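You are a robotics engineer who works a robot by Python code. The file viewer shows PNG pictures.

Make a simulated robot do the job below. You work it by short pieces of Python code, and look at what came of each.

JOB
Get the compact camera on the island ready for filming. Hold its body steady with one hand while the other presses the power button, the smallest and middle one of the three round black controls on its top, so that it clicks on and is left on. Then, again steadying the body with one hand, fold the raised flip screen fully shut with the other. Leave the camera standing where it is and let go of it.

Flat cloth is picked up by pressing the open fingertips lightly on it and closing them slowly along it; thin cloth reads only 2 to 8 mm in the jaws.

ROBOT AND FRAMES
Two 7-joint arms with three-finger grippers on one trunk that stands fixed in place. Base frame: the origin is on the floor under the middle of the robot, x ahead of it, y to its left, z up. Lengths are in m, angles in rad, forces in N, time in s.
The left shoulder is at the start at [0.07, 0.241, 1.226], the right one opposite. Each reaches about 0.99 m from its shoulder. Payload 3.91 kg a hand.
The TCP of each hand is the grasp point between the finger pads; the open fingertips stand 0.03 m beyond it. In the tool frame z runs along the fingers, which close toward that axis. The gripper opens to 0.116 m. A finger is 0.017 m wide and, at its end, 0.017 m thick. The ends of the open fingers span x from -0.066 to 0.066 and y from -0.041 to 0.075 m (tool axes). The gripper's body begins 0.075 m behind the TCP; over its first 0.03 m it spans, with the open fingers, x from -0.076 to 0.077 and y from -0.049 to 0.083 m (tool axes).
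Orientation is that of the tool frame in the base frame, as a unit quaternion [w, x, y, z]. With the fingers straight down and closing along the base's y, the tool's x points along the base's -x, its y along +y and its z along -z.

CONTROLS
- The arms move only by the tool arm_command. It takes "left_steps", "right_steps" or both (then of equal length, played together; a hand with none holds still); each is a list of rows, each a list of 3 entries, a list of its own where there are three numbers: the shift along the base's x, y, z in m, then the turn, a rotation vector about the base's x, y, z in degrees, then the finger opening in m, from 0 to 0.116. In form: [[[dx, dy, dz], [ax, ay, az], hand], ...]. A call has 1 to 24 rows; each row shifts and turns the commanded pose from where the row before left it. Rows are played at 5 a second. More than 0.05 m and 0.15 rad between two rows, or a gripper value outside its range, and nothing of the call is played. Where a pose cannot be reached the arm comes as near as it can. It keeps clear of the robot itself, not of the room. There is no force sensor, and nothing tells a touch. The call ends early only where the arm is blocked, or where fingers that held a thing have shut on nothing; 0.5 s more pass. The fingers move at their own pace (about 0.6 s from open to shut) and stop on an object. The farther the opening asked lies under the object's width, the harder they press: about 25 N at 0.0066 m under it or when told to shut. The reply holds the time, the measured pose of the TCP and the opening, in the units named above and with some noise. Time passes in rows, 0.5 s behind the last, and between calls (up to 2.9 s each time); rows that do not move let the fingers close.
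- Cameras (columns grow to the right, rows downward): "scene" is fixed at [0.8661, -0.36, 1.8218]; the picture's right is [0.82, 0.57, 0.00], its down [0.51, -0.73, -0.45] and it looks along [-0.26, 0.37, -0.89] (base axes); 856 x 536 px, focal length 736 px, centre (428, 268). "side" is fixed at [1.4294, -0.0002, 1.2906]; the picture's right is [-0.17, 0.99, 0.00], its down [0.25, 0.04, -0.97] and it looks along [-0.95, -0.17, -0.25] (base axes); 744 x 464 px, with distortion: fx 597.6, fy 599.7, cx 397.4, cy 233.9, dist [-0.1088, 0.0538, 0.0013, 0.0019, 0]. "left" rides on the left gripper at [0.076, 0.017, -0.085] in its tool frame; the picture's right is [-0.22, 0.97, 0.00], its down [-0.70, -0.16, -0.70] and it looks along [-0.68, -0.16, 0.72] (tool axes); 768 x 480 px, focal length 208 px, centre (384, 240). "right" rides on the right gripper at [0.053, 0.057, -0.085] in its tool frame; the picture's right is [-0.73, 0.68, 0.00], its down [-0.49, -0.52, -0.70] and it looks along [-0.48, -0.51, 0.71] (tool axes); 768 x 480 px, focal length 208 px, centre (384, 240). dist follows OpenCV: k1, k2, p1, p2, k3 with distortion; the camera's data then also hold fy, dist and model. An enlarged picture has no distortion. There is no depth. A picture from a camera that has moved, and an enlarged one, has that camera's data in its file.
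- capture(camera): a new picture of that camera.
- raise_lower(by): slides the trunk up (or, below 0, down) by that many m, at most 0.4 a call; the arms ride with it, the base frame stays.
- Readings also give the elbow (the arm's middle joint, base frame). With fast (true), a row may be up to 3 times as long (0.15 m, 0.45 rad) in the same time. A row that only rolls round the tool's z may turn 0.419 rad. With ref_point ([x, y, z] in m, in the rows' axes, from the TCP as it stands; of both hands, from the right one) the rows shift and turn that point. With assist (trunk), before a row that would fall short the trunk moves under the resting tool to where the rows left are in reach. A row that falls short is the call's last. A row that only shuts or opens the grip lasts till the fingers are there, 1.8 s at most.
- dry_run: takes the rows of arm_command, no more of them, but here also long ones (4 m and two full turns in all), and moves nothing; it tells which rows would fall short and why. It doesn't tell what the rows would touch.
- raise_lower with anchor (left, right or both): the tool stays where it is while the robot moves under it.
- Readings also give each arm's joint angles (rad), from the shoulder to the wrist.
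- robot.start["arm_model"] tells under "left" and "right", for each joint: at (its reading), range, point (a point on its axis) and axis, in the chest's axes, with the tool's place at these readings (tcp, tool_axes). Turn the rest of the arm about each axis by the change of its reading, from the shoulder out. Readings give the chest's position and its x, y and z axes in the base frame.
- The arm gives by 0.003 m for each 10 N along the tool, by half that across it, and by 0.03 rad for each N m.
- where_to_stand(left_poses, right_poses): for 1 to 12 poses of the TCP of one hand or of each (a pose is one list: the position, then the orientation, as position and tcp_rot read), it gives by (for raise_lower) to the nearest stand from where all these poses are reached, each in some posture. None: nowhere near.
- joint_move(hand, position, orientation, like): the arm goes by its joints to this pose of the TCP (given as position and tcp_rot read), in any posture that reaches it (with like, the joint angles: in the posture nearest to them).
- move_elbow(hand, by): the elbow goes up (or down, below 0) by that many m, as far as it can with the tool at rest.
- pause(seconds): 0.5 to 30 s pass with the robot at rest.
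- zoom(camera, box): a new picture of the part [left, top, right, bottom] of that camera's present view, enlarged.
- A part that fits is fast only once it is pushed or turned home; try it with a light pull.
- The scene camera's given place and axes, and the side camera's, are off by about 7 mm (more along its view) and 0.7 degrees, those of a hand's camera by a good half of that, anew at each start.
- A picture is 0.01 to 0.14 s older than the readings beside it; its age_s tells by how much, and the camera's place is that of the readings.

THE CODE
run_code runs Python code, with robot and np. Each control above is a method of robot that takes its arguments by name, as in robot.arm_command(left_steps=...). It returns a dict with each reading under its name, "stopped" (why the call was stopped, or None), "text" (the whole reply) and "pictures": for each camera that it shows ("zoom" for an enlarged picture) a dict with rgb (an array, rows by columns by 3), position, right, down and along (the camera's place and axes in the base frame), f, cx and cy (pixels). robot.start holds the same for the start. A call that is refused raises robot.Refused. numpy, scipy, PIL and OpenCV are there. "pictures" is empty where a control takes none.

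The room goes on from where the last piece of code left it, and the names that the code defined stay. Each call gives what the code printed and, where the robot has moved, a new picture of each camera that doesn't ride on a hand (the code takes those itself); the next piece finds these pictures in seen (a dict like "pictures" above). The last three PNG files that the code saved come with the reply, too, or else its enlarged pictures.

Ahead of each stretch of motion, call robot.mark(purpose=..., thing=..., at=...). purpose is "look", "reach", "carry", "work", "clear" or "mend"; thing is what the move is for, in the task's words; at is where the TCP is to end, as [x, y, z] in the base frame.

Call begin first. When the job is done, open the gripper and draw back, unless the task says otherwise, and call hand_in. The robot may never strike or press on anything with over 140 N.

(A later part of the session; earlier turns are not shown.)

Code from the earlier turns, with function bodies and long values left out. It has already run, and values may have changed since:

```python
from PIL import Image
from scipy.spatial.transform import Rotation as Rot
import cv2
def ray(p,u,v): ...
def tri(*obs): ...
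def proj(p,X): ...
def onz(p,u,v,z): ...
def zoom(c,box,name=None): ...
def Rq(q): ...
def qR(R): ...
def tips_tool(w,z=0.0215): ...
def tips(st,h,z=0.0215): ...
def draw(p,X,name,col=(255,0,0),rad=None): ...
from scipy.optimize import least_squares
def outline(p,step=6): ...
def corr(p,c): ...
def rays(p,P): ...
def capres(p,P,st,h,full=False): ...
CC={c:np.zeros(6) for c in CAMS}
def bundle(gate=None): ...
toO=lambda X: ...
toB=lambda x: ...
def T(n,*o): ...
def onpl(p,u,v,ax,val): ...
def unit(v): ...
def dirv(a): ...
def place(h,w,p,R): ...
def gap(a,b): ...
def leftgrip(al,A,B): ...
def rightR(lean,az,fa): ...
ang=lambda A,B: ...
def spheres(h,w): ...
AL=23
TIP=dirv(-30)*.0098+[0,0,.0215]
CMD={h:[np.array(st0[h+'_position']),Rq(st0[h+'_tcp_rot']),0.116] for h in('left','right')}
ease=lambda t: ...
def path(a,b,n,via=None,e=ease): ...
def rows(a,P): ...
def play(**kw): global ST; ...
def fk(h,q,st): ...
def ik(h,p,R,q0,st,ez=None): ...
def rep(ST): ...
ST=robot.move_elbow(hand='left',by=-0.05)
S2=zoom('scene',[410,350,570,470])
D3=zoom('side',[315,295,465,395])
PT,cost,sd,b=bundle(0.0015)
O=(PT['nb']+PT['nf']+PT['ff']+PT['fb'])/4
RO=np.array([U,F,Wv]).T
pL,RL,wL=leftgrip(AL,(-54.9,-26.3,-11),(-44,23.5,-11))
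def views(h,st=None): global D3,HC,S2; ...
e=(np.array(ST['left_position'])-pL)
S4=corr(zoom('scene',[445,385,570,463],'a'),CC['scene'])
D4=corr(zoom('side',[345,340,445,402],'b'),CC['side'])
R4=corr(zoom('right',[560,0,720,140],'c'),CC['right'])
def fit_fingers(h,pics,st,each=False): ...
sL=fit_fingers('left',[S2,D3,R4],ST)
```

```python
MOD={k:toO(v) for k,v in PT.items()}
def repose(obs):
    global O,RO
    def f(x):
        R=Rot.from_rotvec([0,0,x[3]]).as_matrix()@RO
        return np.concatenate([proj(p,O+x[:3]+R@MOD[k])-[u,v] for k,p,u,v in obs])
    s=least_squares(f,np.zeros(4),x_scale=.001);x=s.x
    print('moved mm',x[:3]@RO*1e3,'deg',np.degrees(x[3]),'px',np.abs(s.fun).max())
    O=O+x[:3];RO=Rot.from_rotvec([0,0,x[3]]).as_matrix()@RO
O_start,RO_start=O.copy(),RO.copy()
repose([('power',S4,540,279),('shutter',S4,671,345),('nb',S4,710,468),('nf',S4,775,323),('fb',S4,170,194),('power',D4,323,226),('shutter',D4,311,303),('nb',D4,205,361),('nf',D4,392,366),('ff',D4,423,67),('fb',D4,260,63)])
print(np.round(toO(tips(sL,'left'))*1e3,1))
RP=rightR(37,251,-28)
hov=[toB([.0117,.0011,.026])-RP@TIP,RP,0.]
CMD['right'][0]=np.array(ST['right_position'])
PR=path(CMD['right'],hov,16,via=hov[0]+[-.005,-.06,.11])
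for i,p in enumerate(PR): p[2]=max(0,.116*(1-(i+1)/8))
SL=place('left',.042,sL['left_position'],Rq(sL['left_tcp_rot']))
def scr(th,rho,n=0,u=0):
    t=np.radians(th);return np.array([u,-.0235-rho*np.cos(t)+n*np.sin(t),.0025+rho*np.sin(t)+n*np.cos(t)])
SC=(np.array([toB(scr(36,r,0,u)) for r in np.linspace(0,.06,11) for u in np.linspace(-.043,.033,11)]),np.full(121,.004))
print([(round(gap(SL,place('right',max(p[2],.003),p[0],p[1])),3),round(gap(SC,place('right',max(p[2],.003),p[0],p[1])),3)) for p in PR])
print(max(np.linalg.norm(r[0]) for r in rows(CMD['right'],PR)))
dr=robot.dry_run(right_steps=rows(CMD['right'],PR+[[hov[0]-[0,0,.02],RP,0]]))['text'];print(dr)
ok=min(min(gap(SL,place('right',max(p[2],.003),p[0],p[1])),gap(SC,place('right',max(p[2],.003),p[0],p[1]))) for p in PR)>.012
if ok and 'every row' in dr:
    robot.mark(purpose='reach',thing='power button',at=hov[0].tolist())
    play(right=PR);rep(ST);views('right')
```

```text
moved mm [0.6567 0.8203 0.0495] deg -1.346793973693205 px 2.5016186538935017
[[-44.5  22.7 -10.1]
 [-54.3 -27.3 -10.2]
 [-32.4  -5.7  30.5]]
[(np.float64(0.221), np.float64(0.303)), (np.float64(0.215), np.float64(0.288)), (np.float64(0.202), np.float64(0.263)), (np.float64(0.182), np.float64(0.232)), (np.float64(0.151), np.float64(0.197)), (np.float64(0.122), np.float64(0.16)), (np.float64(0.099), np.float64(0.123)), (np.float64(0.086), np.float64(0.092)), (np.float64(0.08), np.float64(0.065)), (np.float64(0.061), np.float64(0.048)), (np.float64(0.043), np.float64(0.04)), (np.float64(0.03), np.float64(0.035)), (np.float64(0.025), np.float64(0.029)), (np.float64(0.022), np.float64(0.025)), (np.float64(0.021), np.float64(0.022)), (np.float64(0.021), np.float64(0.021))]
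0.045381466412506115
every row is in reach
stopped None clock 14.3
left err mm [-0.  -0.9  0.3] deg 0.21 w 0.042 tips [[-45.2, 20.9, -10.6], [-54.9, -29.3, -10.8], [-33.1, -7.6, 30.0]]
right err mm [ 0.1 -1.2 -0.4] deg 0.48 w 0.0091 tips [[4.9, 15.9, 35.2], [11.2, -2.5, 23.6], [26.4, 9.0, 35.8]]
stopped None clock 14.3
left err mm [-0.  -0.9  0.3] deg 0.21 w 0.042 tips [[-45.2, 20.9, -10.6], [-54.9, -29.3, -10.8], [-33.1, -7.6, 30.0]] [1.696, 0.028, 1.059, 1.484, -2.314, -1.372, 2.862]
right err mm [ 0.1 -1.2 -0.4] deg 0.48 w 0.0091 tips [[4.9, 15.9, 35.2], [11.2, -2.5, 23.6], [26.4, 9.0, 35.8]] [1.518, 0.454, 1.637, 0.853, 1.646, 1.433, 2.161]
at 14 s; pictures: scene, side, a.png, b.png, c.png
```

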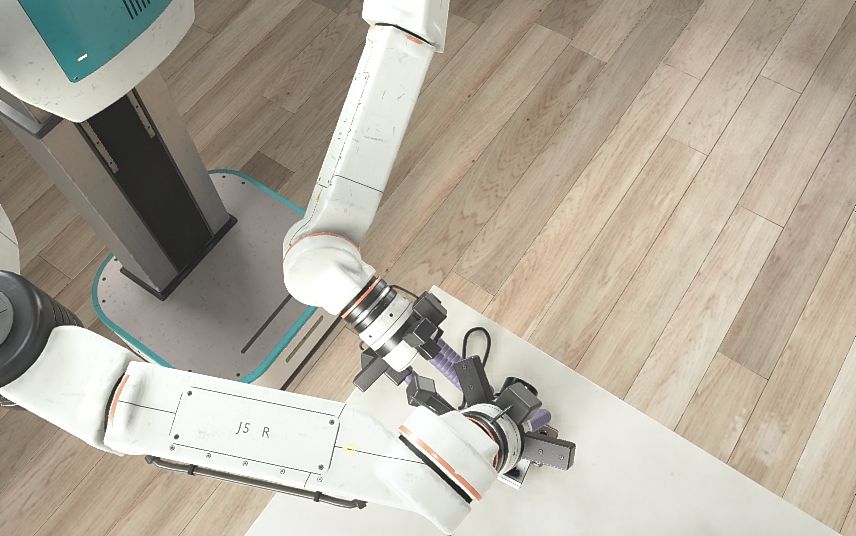

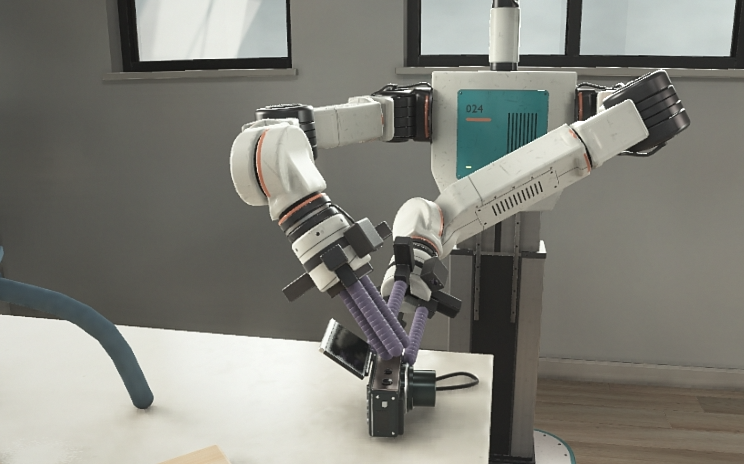

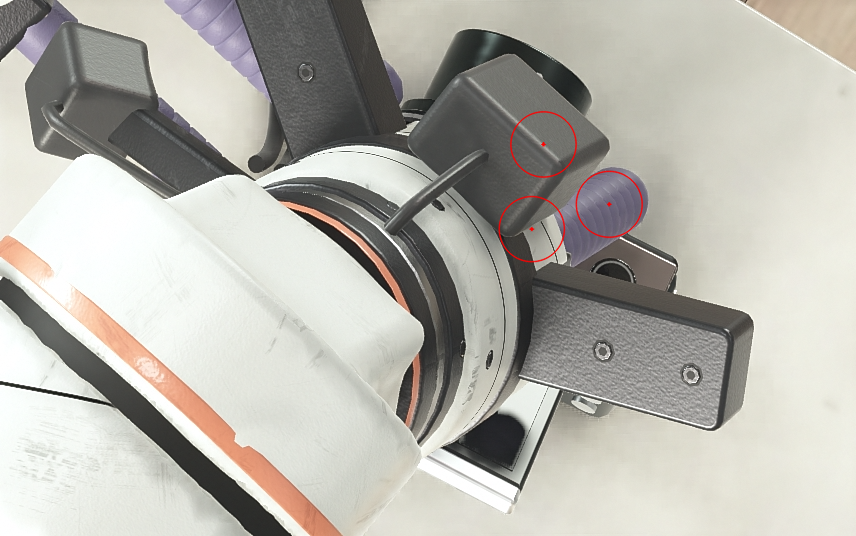

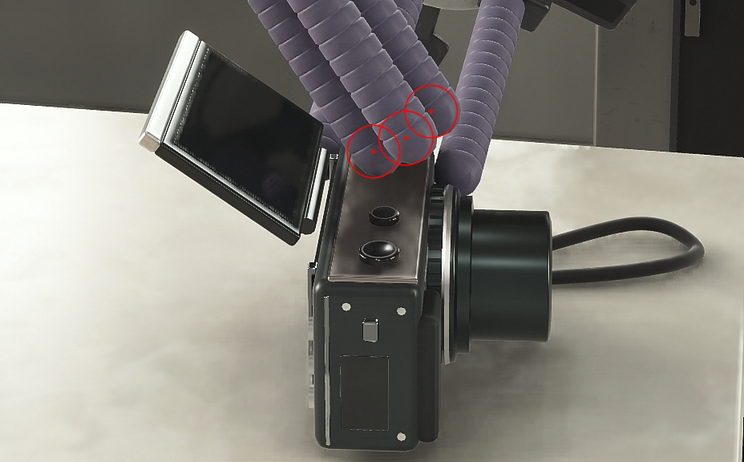

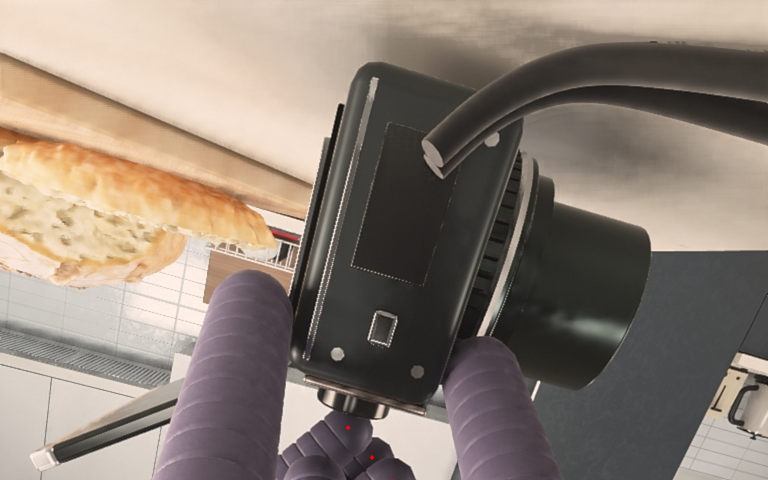

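```python
rr=robot.capture(camera='right')['pictures']['right'];crr=corr(rr,CC['right'])
PB=toB(MOD['power']);u=proj(crr,PB);print(u)
R5=corr(zoom('right',[u[0]-70,u[1]-45,u[0]+70,u[1]+45]),CC['right'])
D5=corr(zoom('side',[345,330,445,392]),CC['side'])
sR=fit_fingers('right',[S2,D3,D5],ST)
draw(R5,list(tips(ST,'right'))+[toB(MOD[k]) for k in('power','shutter','dial','nb','nf','ff','fb')],'a');draw(D5,list(tips(sR,'right')),'b',rad=.0085);draw(crr,[],'c')
print([proj(R5,toB(MOD[k])) for k in('power','shutter','dial','nb')])
```

```text
[349.7161 182.2906]
seen-read mm [1.4409 1.4942 1.2874] -0.5667044631991651 [[6.5, 17.2, 36.4], [12.7, -0.8, 25.1], [27.6, 10.4, 37.0]]
[array([387.8635, 241.5348]), array([414.3413, 375.6467]), array([ 288.5395, -170.1458]), array([331.0327, 472.3454])]
at 16 s; pictures: a.png, b.png, c.png
```

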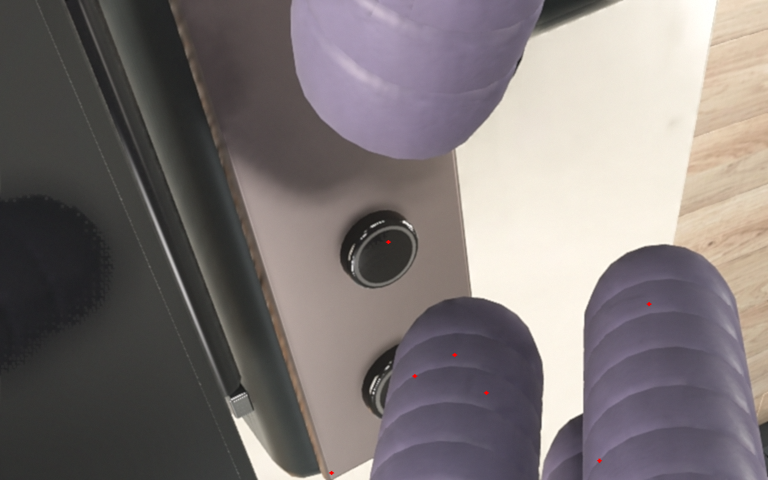

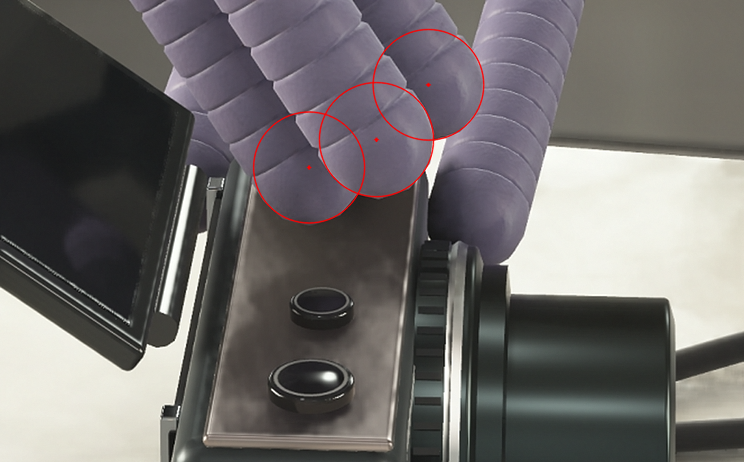

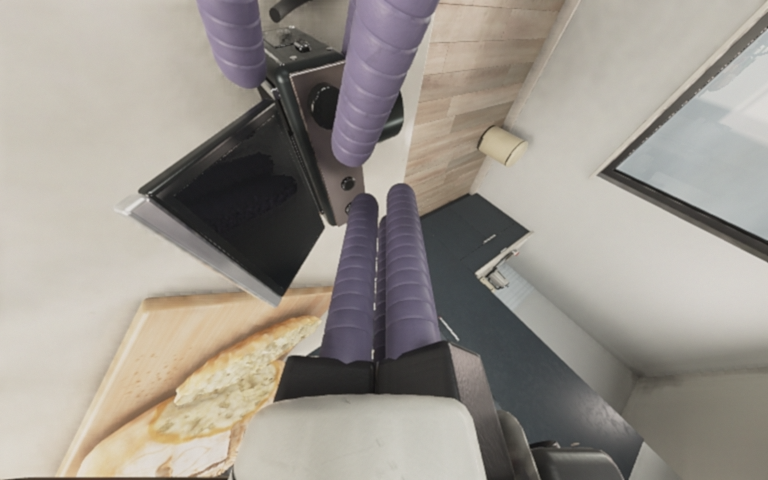

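```python
def shift(p,X,uv):
    q=dict(p);d=np.array(uv)-proj(p,X);q['cx']=p['cx']+d[0];q['cy']=p['cy']+d[1];return q
def fit_one(h,i,pics,st,gate=.003):
    t0=tips(st,h)[i];a=-Rq(st[h+'_tcp_rot'])[:,2]
    def rs(p,P,t):
        d=rays(p,P);w=t-p['position'];wp=w-d*(d@w)[:,None];ap=a-d*(d@a)[:,None]
        s=np.clip(-(wp*ap).sum(1)/(ap*ap).sum(1),0,.1);return np.linalg.norm(wp+ap*s[:,None],axis=1)-.0083,s
    t=t0.copy()
    for g in(gate,.001):
        Ps=[]
        for p in pics:
            P=outline(p,2);r,s=rs(p,P,t);Ps.append(P[(np.abs(r)<g)&(s<.02)])
        t=least_squares(lambda t:np.concatenate([rs(p,P,t)[0] for p,P in zip(pics,Ps)])/.0003,t,loss='cauchy',x_scale=.001).x
    print('tip',toO(t)*1e3,[(len(P),round(float(np.median(np.abs(rs(p,P,t)[0])))*1e3,2)) for p,P in zip(pics,Ps)]);return t
R5s=shift(R5,PB,(384,255));D5s=shift(D5,PB,(323,300))
t1=fit_one('right',1,[R5s,D5s],ST)
t1b=fit_one('right',1,[R5s,D5s,HC],ST)
print(R5['position']-rr['position'])
```

```text
tip [12.3242 -0.9514 24.7491] [(214, 0.06), (76, 0.1)]
tip [12.3297 -0.9569 24.7441] [(214, 0.06), (76, 0.11), (46, 0.27)]
[ 0.0019  0.0011 -0.0016]
at 16 s; pictures: none, as the robot has not moved
```

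```python
CMD['right'][0]=np.array(ST['right_position'])
TIPr=Rq(ST['right_tcp_rot']).T@(t1-CMD['right'][0])
d=toB([.0117,.0011,.0085])-t1
a=CMD['right'];b=[a[0]+d,a[1],0.]
robot.mark(purpose='work',thing='power button',at=b[0].tolist())
play(right=path(a,b,6,via=a[0]+[d[0],d[1],d[2]*.6]))
def pressview():
    global R5,D5,D6
    u=proj(corr(robot.capture(camera='right')['pictures']['right'],CC['right']),PB)
    R5=corr(zoom('right',[u[0]-70,u[1]-45,u[0]+70,u[1]+45],'a'),CC['right'])
    D5=corr(zoom('side',[345,340,445,402],'b'),CC['side']);D6=zoom('side',[310,310,460,440],'c')
    return fit_fingers('right',[D5,corr(zoom('scene',[480,370,580,450]),CC['scene'])],ST)
sR=pressview()
```

```text
stopped None clock 17.7
left err mm [-0.  -0.8  0.2] deg 0.21 w 0.042 tips [[-45.2, 21.0, -10.7], [-54.9, -29.2, -10.9], [-33.1, -7.5, 29.9]]
right err mm [0.7 1.  1.9] deg 0.48 w 0.0091 tips [[5.0, 18.9, 20.9], [11.2, 0.5, 9.3], [26.5, 12.0, 21.5]]
seen-read mm [ 0.804   1.4034 -0.2431] -1.090083769892709 [[6.2, 19.9, 20.5], [12.2, 2.3, 9.4], [26.8, 13.3, 21.0]]
at 18 s; pictures: scene, side, a.png, b.png, c.png
```

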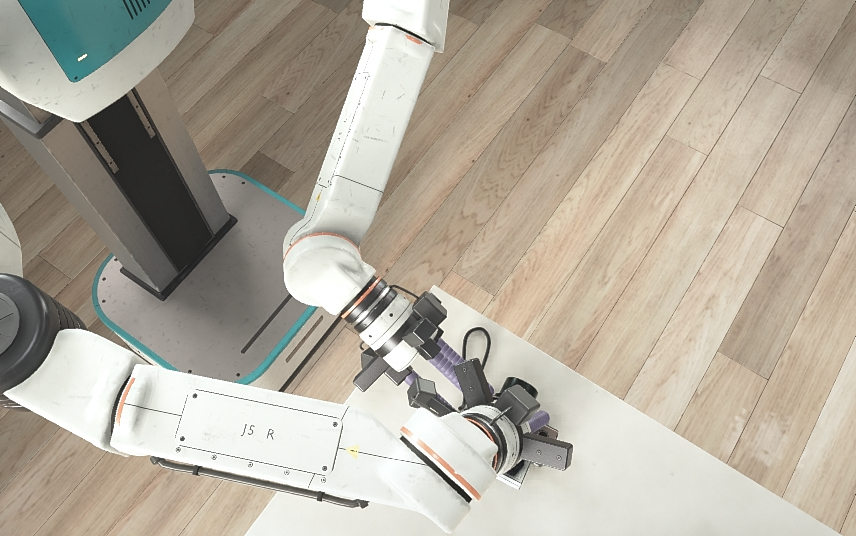

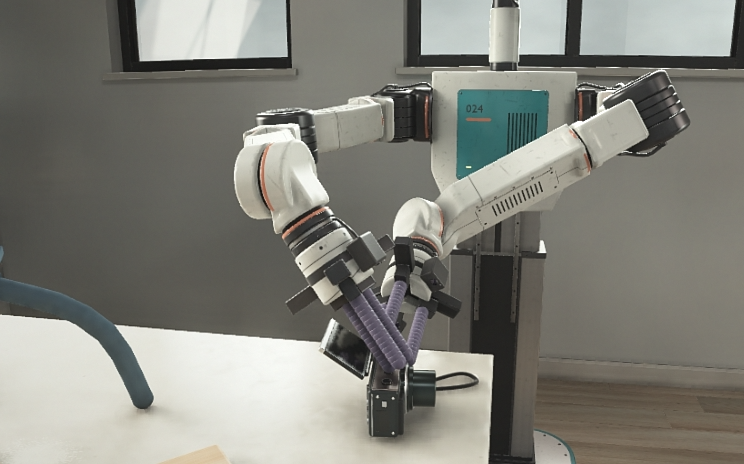

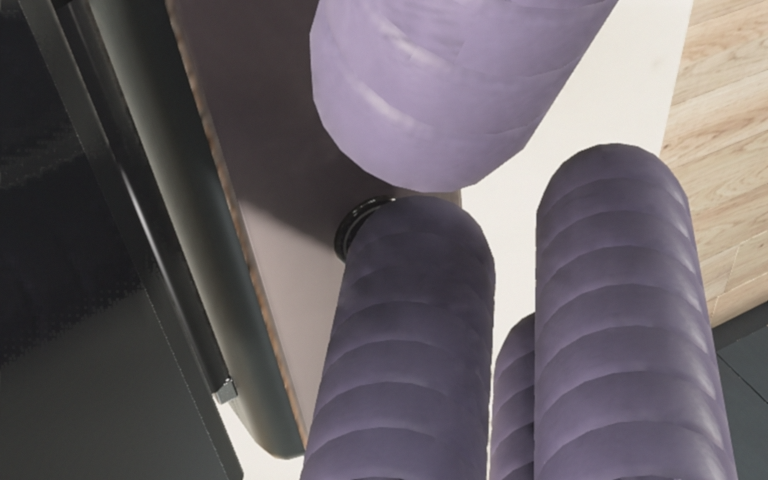

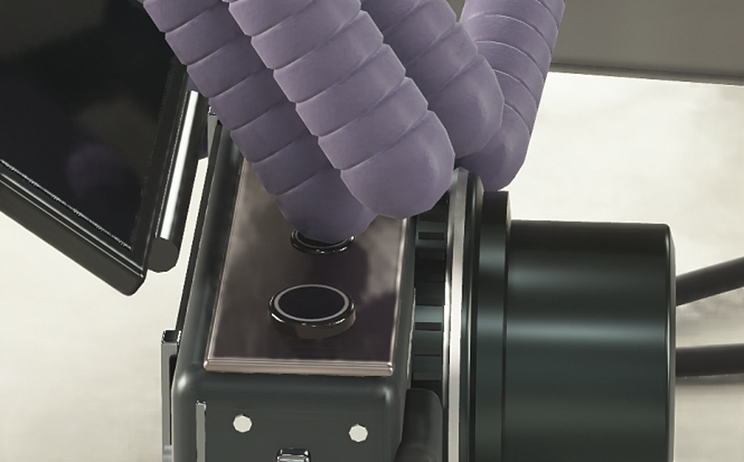

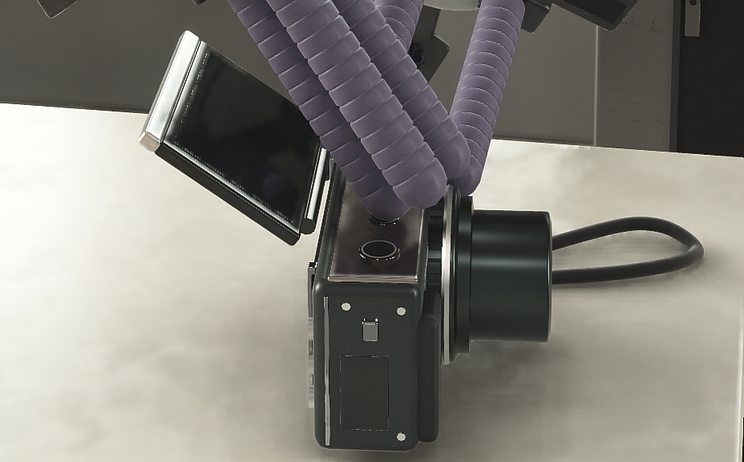

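```python
D5_a=D5
a=CMD['right'];b=[a[0]+RO@np.array([-.0003,-.0005,-.0025]),a[1],0.]
play(right=path(a,b,2))
sR=pressview()
def crop(p,b,k=5): return cv2.resize(np.ascontiguousarray(p['rgb'][b[1]:b[3],b[0]:b[2]]),None,fx=k,fy=k,interpolation=cv2.INTER_CUBIC)
Image.fromarray(np.hstack([crop(p,[280,195,365,270],4) for p in(D4,D5_a,D5)])).save('a.png')
```

```text
stopped None clock 20.8
left err mm [ 0.1 -0.8  0.3] deg 0.31 w 0.042 tips [[-45.1, 21.0, -10.7], [-54.9, -29.2, -10.9], [-33.0, -7.6, 29.9]]
right err mm [1.1 1.4 4.1] deg 0.55 w 0.0091 tips [[5.1, 18.8, 20.6], [11.3, 0.4, 9.0], [26.6, 11.9, 21.2]]
seen-read mm [ 0.6134  1.5194 -0.1121] -0.8684028756635378 [[6.0, 20.0, 20.4], [12.0, 2.3, 9.2], [26.8, 13.3, 20.9]]
at 21 s; pictures: scene, side, b.png, c.png, a.png
```

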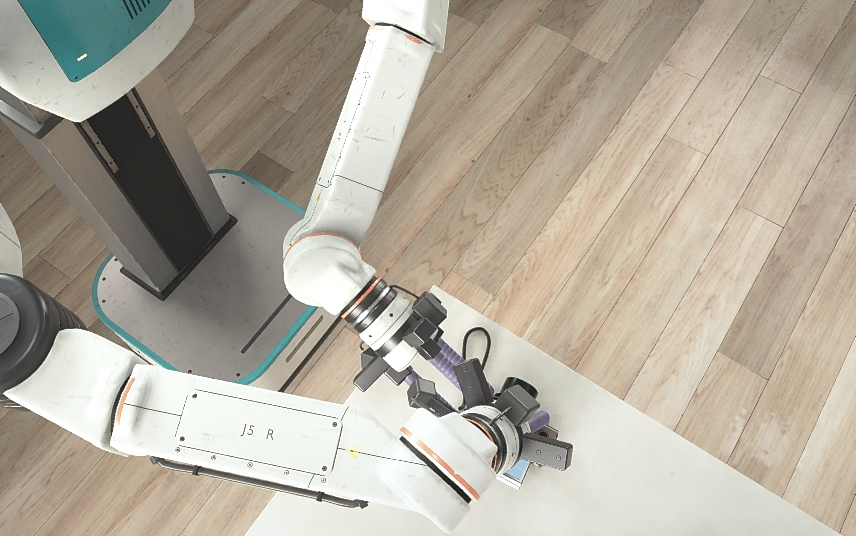

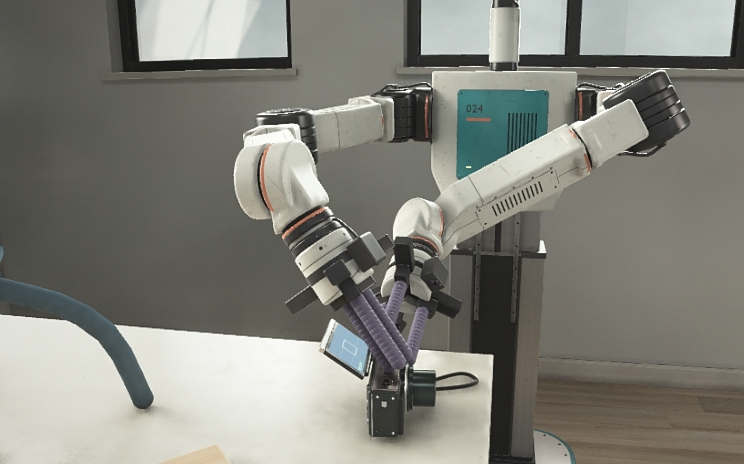

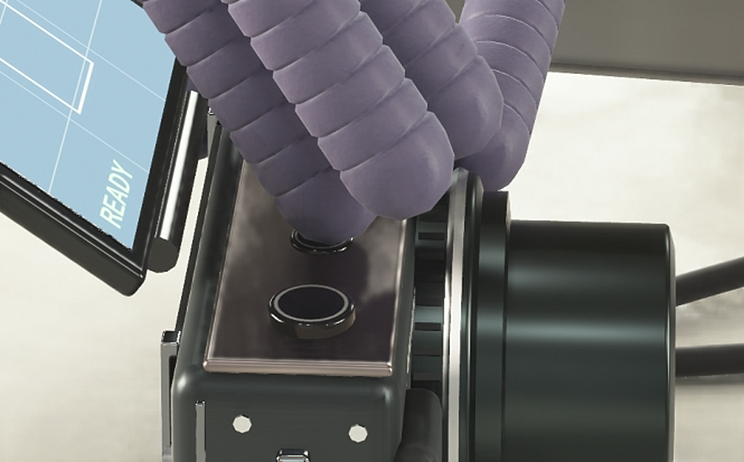

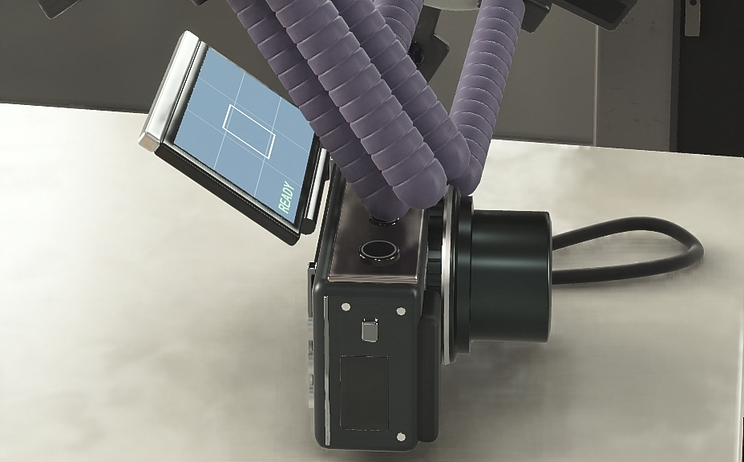

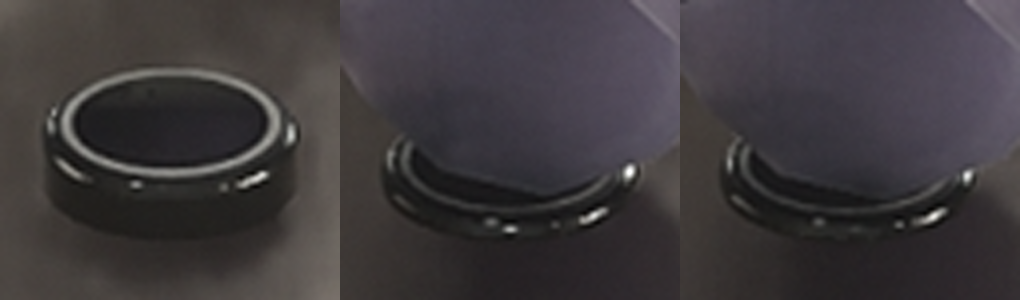

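```python
tA=fit_one('left',1,[S4,R4,D4],sL)
for uv,w in(((171,251),6.1),((55,434),37)): print(onpl(S4,*uv,2,w))
print(onpl(S4,609,475,2,6.1))
Image.fromarray(crop(S4,[60,190,220,350],4)).save('a.png')
rel=tips(sR,'right')-np.array(ST['right_position'])
relO=(rel-rel[1])@RO;print(relO*1e3)
def foldpose(th,u1=-.008,extra=0):
    t=np.radians(th);n=np.array([0,np.sin(t),np.cos(t)])
    rho=np.interp(th,[-90,-60,-30,36],[.046,.051,.052,.050])
    nn=.011-min(0,(relO@n).min())-extra
    return [toB(scr(th,rho,nn,u1))-rel[1],CMD['right'][1],0.]
for u1 in(0,-.008,-.014):
    print(u1,[round(float(gap(SL,place('right',.009,*foldpose(th,u1)[:2]))),3) for th in(45,36,20,0,-20,-40,-60,-80,-90)])
print([np.round(toO(foldpose(th)[0]+rel[1])*1e3).tolist() for th in(45,36,0,-30,-60,-90)])
print(robot.dry_run(right_steps=rows(CMD['right'],[foldpose(th) for th in range(48,-95,-10)]))['text'])
```

```text
tip [-54.1782 -27.2764 -10.1562] [(133, 0.1), (94, 0.25), (32, 0.11)]
[-44.8 -23.9   6.1]
[-45.7 -67.1  37. ]
[ 35.1 -24.3   6.1]
[[-6.0446 17.7761 11.1777]
 [ 0.      0.      0.    ]
 [14.7479 11.0788 11.7135]]
0 [0.03, 0.031, 0.036, 0.041, 0.042, 0.038, 0.036, 0.033, 0.031]
-0.008 [0.026, 0.028, 0.032, 0.038, 0.036, 0.031, 0.03, 0.026, 0.024]
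-0.014 [0.024, 0.026, 0.031, 0.037, 0.032, 0.027, 0.025, 0.021, 0.019]
[[-8.0, -51.0, 46.0], [-8.0, -57.0, 41.0], [-8.0, -75.0, 13.0], [-8.0, -74.0, -14.0], [-8.0, -67.0, -31.0], [-8.0, -52.0, -43.0]]
every row is in reach
at 23 s; pictures: scene, side, a.png
```

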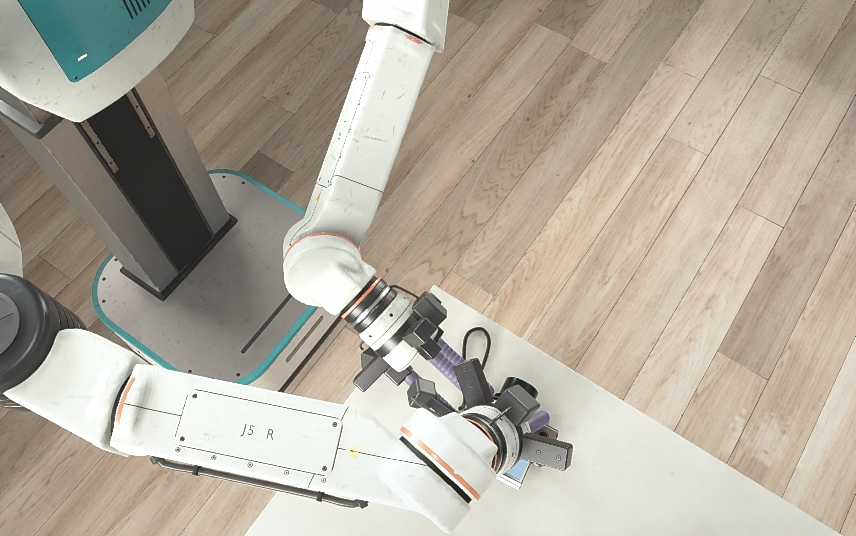

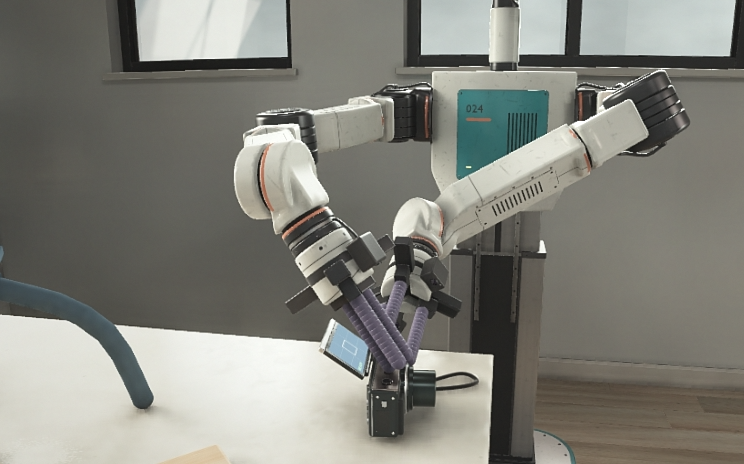

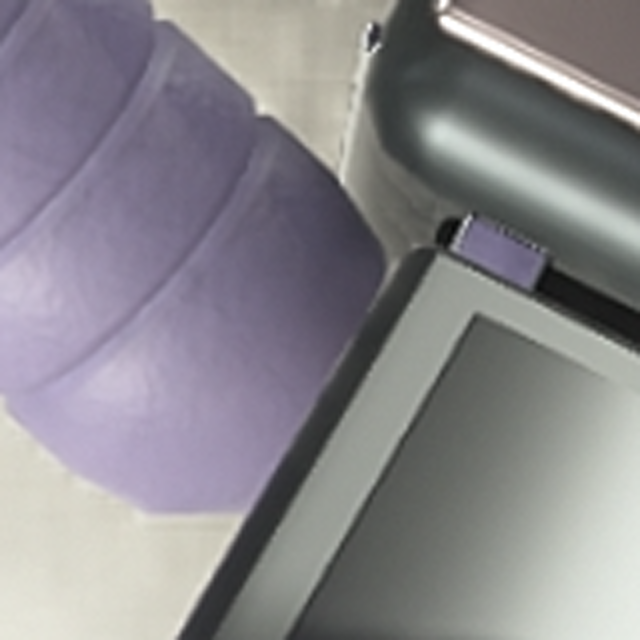

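```python
pre=foldpose(45)
robot.mark(purpose='reach',thing='flip screen',at=pre[0].tolist())
a=CMD['right']
play(right=path(a,pre,7,via=a[0]+RO@np.array([0,-.004,.036])))
e=np.array(ST['right_position'])-CMD['right'][0]
if np.linalg.norm(e)>.003: CMD['right'][0]=np.array(ST['right_position'])
robot.mark(purpose='work',thing='flip screen',at=foldpose(-90)[0].tolist())
play(right=[foldpose(th) for th in (41,35,28,20,11,2,-7,-16,-25,-34,-43,-51,-58,-63,-66)])
def foldview():
    global D6,HC,R6
    D6=corr(zoom('side',[325,335,455,445]),CC['side']);HC=corr(zoom('left',[290,70,510,240],'b'),CC['left']);R6=corr(zoom('right',[320,60,560,260],'c'),CC['right'])
    draw(D6,[toB(MOD[k]) for k in('power','shutter','nb','nf','ff','fb')],'a')
foldview();sR=fit_fingers('right',[D6,HC],ST)
```

```text
stopped None clock 25.8
left err mm [ 0.1 -0.8  0.3] deg 0.21 w 0.042 tips [[-45.1, 21.0, -10.6], [-54.8, -29.2, -10.8], [-33.0, -7.5, 30.0]]
right err mm [-0.2  3.4  0.8] deg 0.47 w 0.0091 tips [[-15.2, -31.2, 57.8], [-9.0, -49.6, 46.2], [6.3, -38.1, 58.3]]
stopped None clock 29.3
left err mm [ 0.  -0.7  0.2] deg 0.32 w 0.042 tips [[-45.1, 20.9, -10.9], [-55.1, -29.2, -10.9], [-33.1, -7.5, 29.8]]
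right err mm [-2.6 -0.3 -1. ] deg 0.47 w 0.0091 tips [[-17.6, -48.3, -23.5], [-11.3, -66.7, -35.1], [3.9, -55.2, -22.9]]
seen-read mm [ 1.2734 -0.0545  1.4605] -0.7380821783645479 [[-16.1, -48.6, -22.1], [-10.0, -66.5, -33.4], [4.8, -55.3, -21.6]]
at 29 s; pictures: scene, side, b.png, c.png, a.png
```

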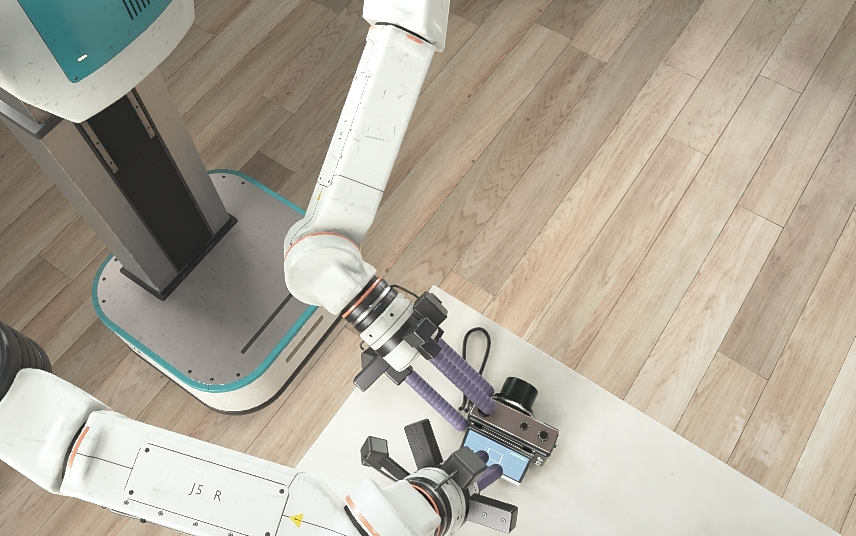

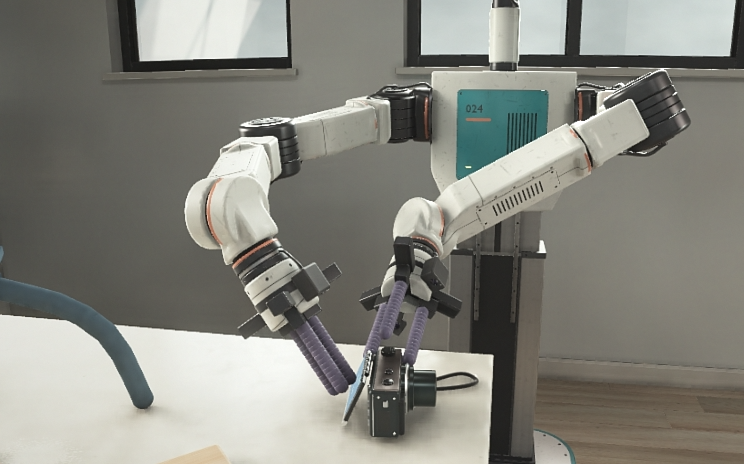

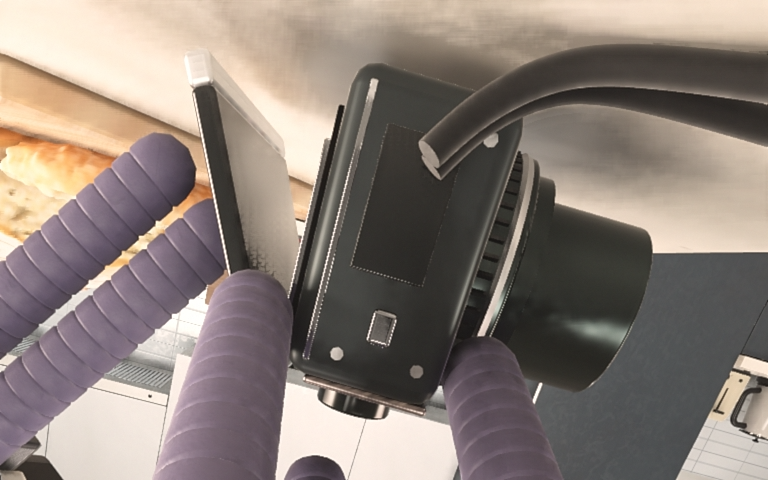

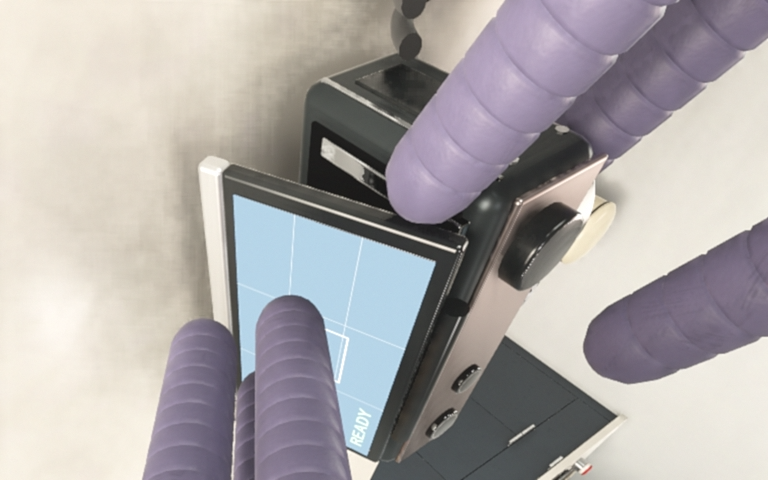

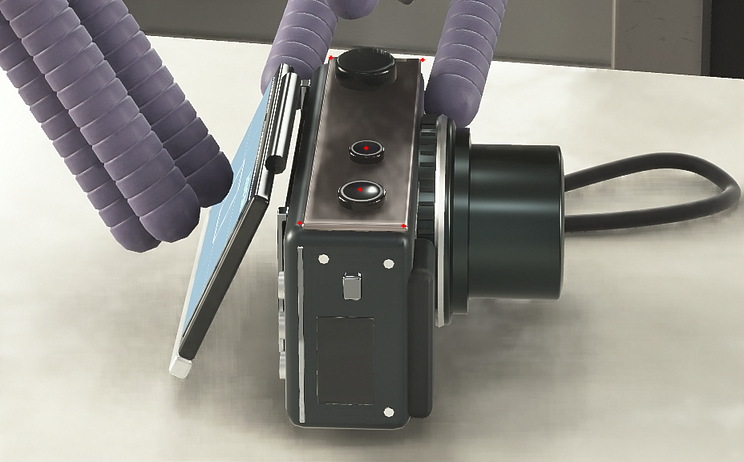

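```python
p1,p2=onpl(D6,254,195,0,35),onpl(D6,177,356,0,35);q1,q2=onpl(D6,269,200,0,35),onpl(D6,192,360,0,35)
th=np.degrees(np.arctan2(p2[2]-p1[2],-(p2[1]-p1[1])));hg=onpl(D6,274,164,0,20);print(p1,p2,q1,q2,th,hg)
n=np.array([0,np.sin(np.radians(th)),np.cos(np.radians(th))]);t0=toO(tips(sR,'right')[0])*1e3
print('surface n',(p1-hg)@n,'tip n',(t0-hg)@n)
ftar=hg[1]-(t0-hg)@n;print('target f',ftar)
if -38<ftar<-32:
    d=RO@np.array([0,(ftar-t0[1])/1e3,-.010])
    a=CMD['right'];b=[a[0]+d,a[1],0.]
    play(right=path(a,b,6,via=a[0]+[d[0]*.35,d[1]*.35,-.009]))
    foldview();sR=fit_fingers('right',[D6,HC],ST)
```

```text
[ 35.  -27.2  -0.6] [ 35.  -49.2 -49.6] [ 35.  -23.2  -1.9] [ 35.  -45.1 -50.7] -65.82089285331082 [ 20.  -23.4   0.9]
surface n 2.852238623370197 tip n 13.555896371413306
target f -36.9558963714133
stopped None clock 32.8
left err mm [ 0.3 -0.7  0.1] deg 0.15 w 0.0415 tips [[-44.8, 20.7, -10.8], [-54.6, -29.0, -10.8], [-32.9, -7.5, 29.6]]
right err mm [-1.2 -1.3  1.3] deg 0.48 w 0.0091 tips [[-16.2, -37.7, -31.2], [-9.9, -56.1, -42.8], [5.4, -44.7, -30.7]]
seen-read mm [2.4803 0.2864 0.9198] -0.7241947731173858 [[-13.4, -37.7, -30.4], [-7.4, -55.6, -41.6], [7.5, -44.4, -29.9]]
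at 33 s; pictures: scene, side, b.png, c.png, a.png
```

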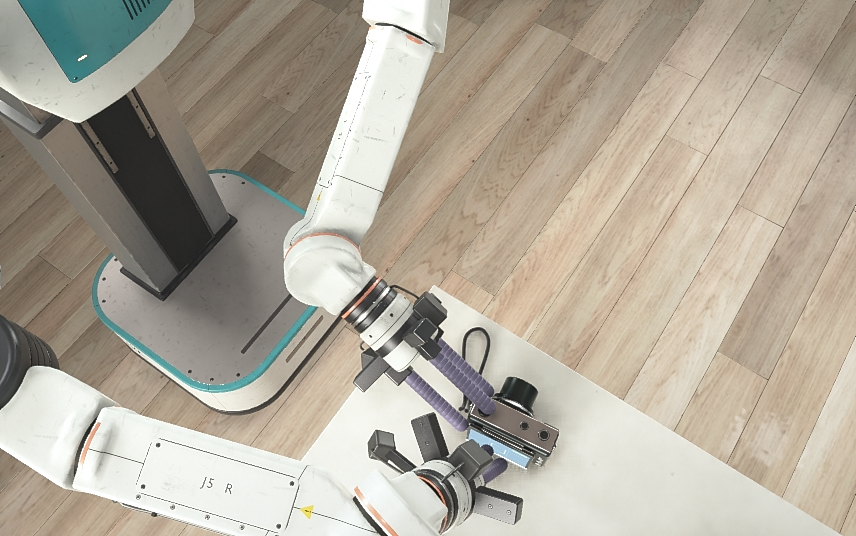

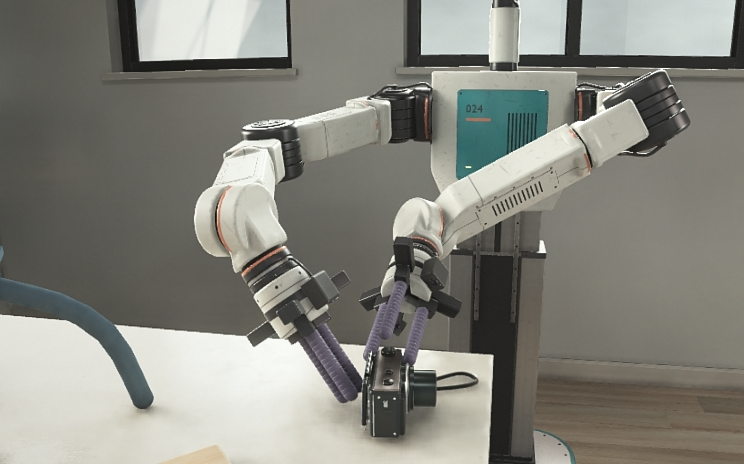

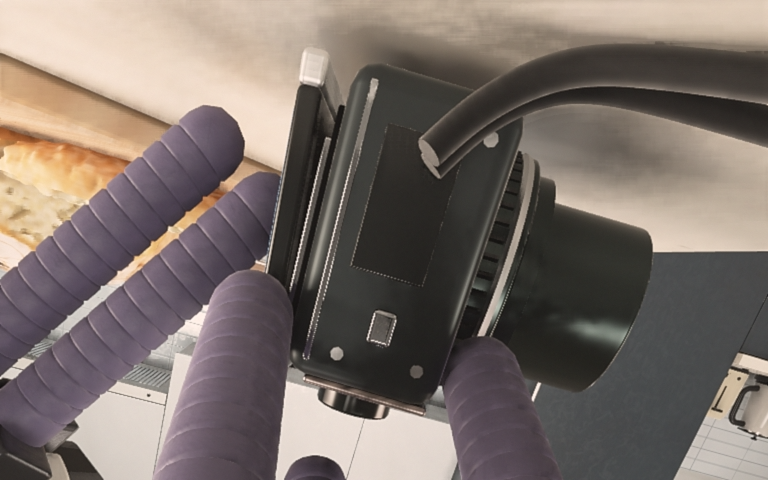

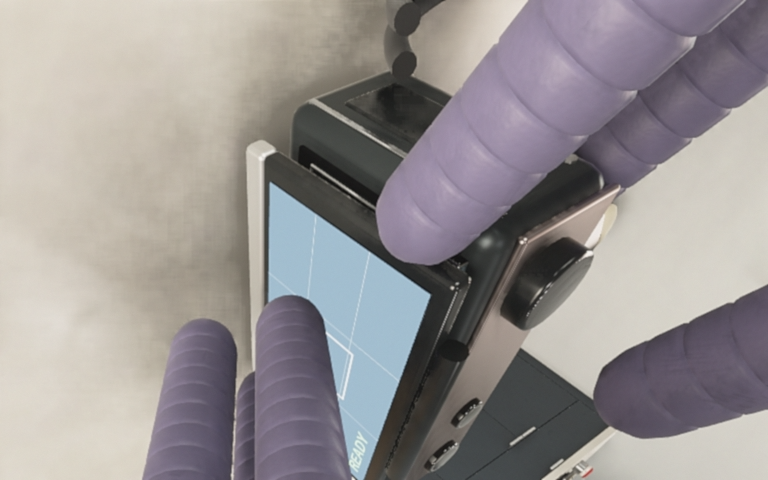

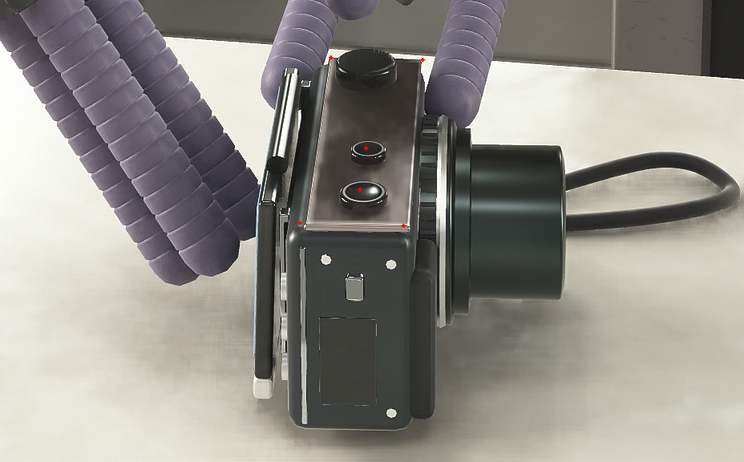

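```python
HC_a=corr(zoom('left',[335,80,435,205]),CC['left']);D_a=corr(zoom('side',[345,378,425,440]),CC['side'])
a=CMD['right'];b=[a[0]+RO@np.array([0,.0025,0]),a[1],0.]
play(right=path(a,b,2))
HC_b=corr(zoom('left',[335,80,435,205]),CC['left']);D_b=corr(zoom('side',[345,378,425,440]),CC['side'])
foldview();sR=fit_fingers('right',[D6,HC],ST)
Image.fromarray(np.hstack([crop(p,[240,0,480,480],2) for p in(HC_a,HC_b)])).save('b.png')
Image.fromarray(np.hstack([crop(p,[150,0,400,460],2) for p in(D_a,D_b)])).save('c.png')
```

```text
stopped None clock 35.6
left err mm [ 0.3 -0.6  0.1] deg 0.21 w 0.0415 tips [[-44.8, 20.9, -10.7], [-54.5, -28.8, -10.9], [-32.9, -7.4, 29.6]]
right err mm [ 0.1 -1.8  0.6] deg 0.45 w 0.0091 tips [[-14.9, -35.7, -32.0], [-8.6, -54.1, -43.5], [6.6, -42.6, -31.4]]
seen-read mm [1.4176 0.18   1.5903] -0.7191607674022013 [[-13.2, -35.8, -30.5], [-7.1, -53.7, -41.7], [7.7, -42.5, -29.9]]
at 36 s; pictures: scene, side, a.png, b.png, c.png
```

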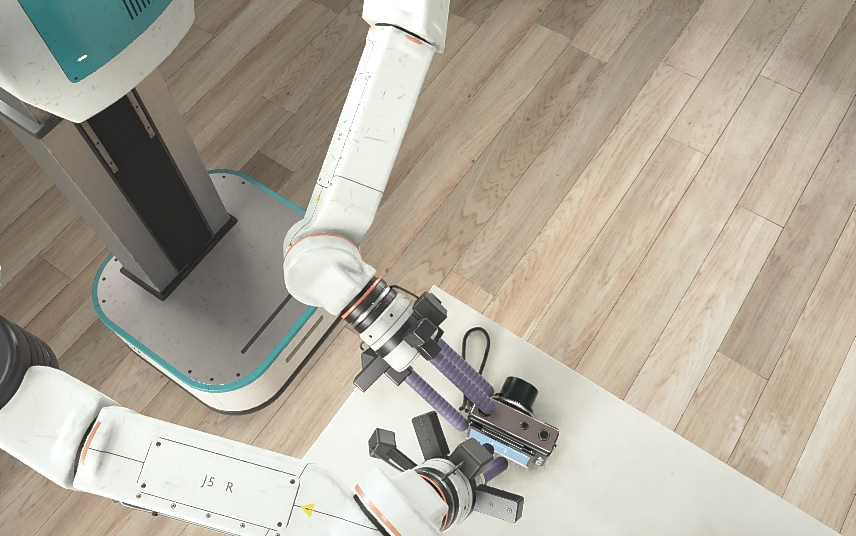

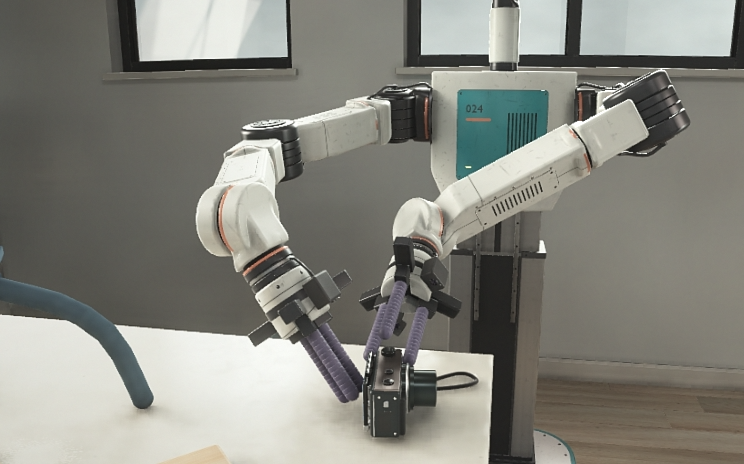

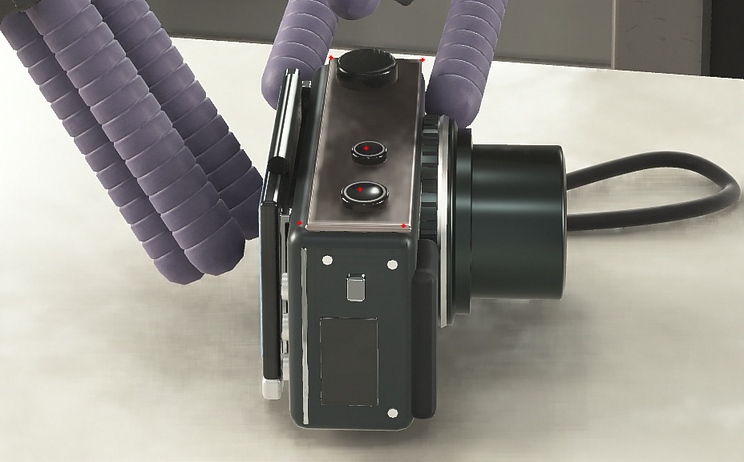

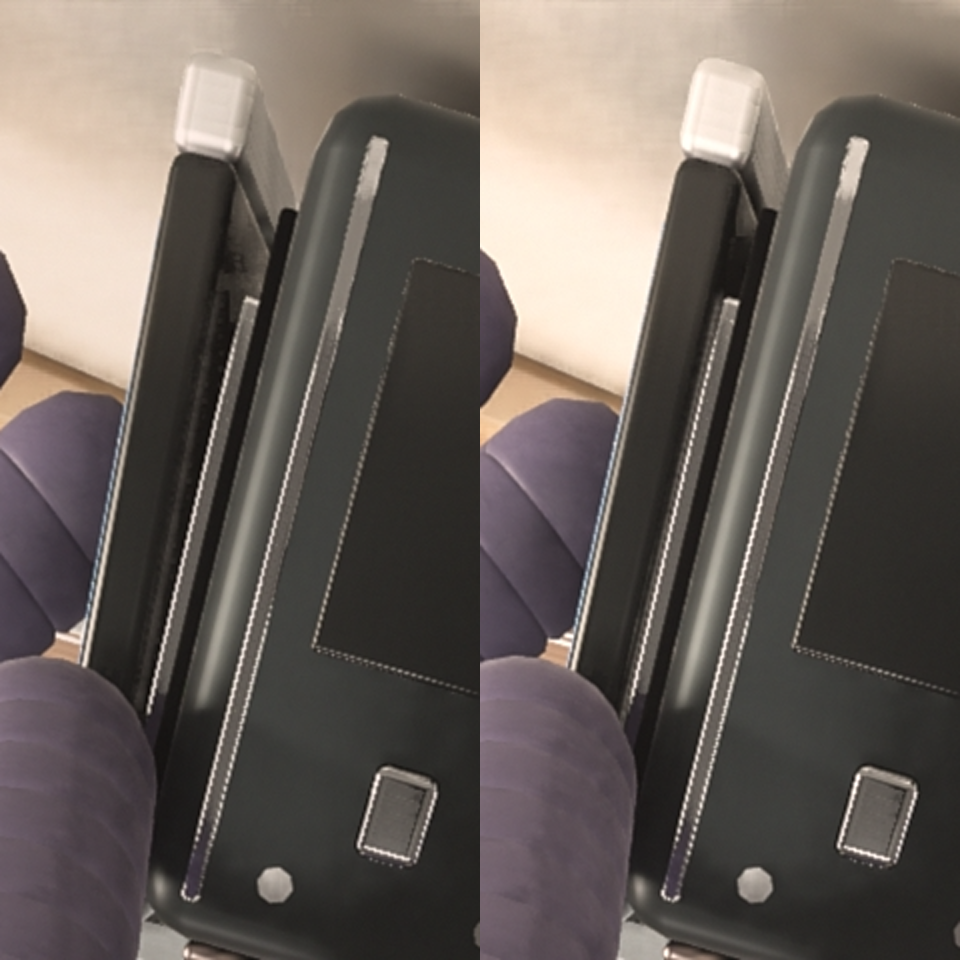

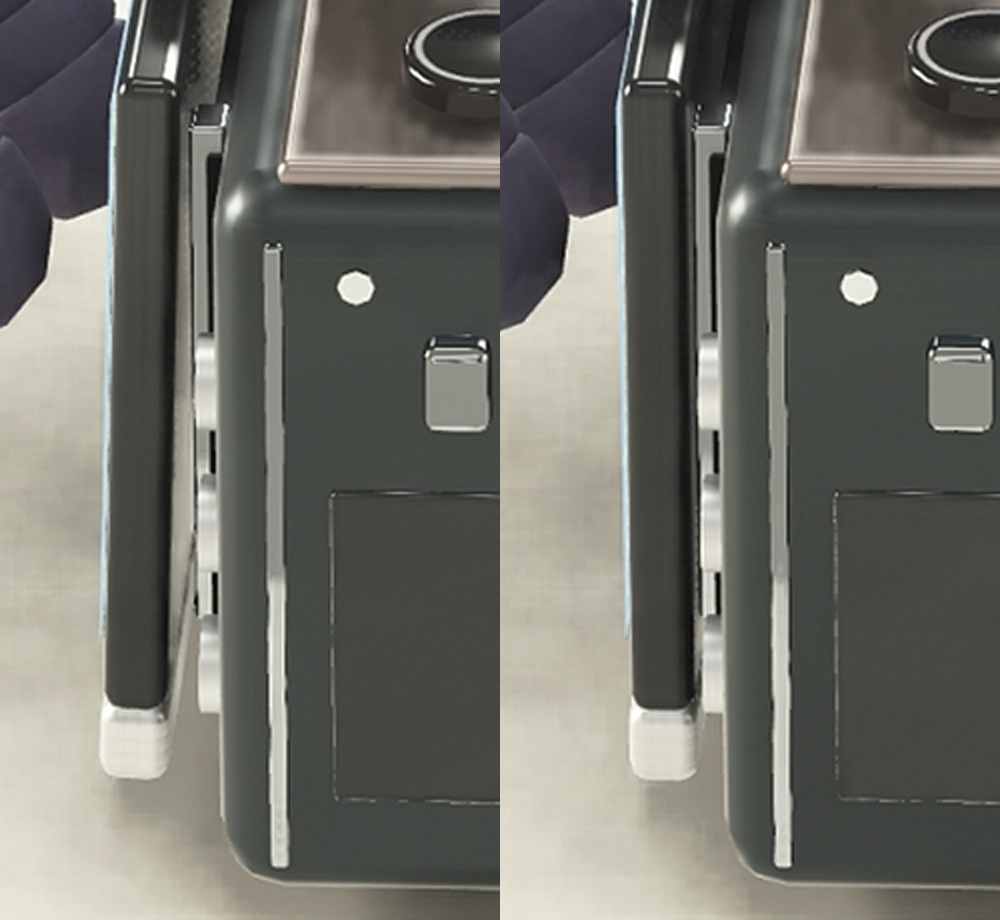

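```python
a=CMD['right'];b=[a[0]+RO@np.array([0,.0015,0]),a[1],0.]
play(right=[b])
HC_c=corr(zoom('left',[335,80,435,205]),CC['left']);D_c=corr(zoom('side',[345,378,425,440]),CC['side'])
foldview();sR=fit_fingers('right',[D6,HC],ST)
Image.fromarray(np.hstack([crop(p,[240,0,480,480],2) for p in(HC_b,HC_c)])).save('b.png')
Image.fromarray(np.hstack([crop(p,[150,0,400,460],2) for p in(D_b,D_c)])).save('c.png')
```

```text
stopped None clock 38.5
left err mm [-0.7  1.2  0.3] deg 0.28 w 0.0415 tips [[-45.9, 22.8, -10.5], [-55.4, -26.9, -10.7], [-33.8, -5.5, 29.8]]
right err mm [-0.5 -3.6  0.4] deg 0.54 w 0.0091 tips [[-15.4, -36.0, -32.2], [-9.1, -54.5, -43.7], [6.1, -42.9, -31.6]]
seen-read mm [0.1946 1.0683 0.8668] -0.6753066059657472 [[-15.0, -35.2, -31.4], [-8.9, -53.1, -42.6], [6.0, -41.9, -30.8]]
at 39 s; pictures: scene, side, a.png, b.png, c.png
```

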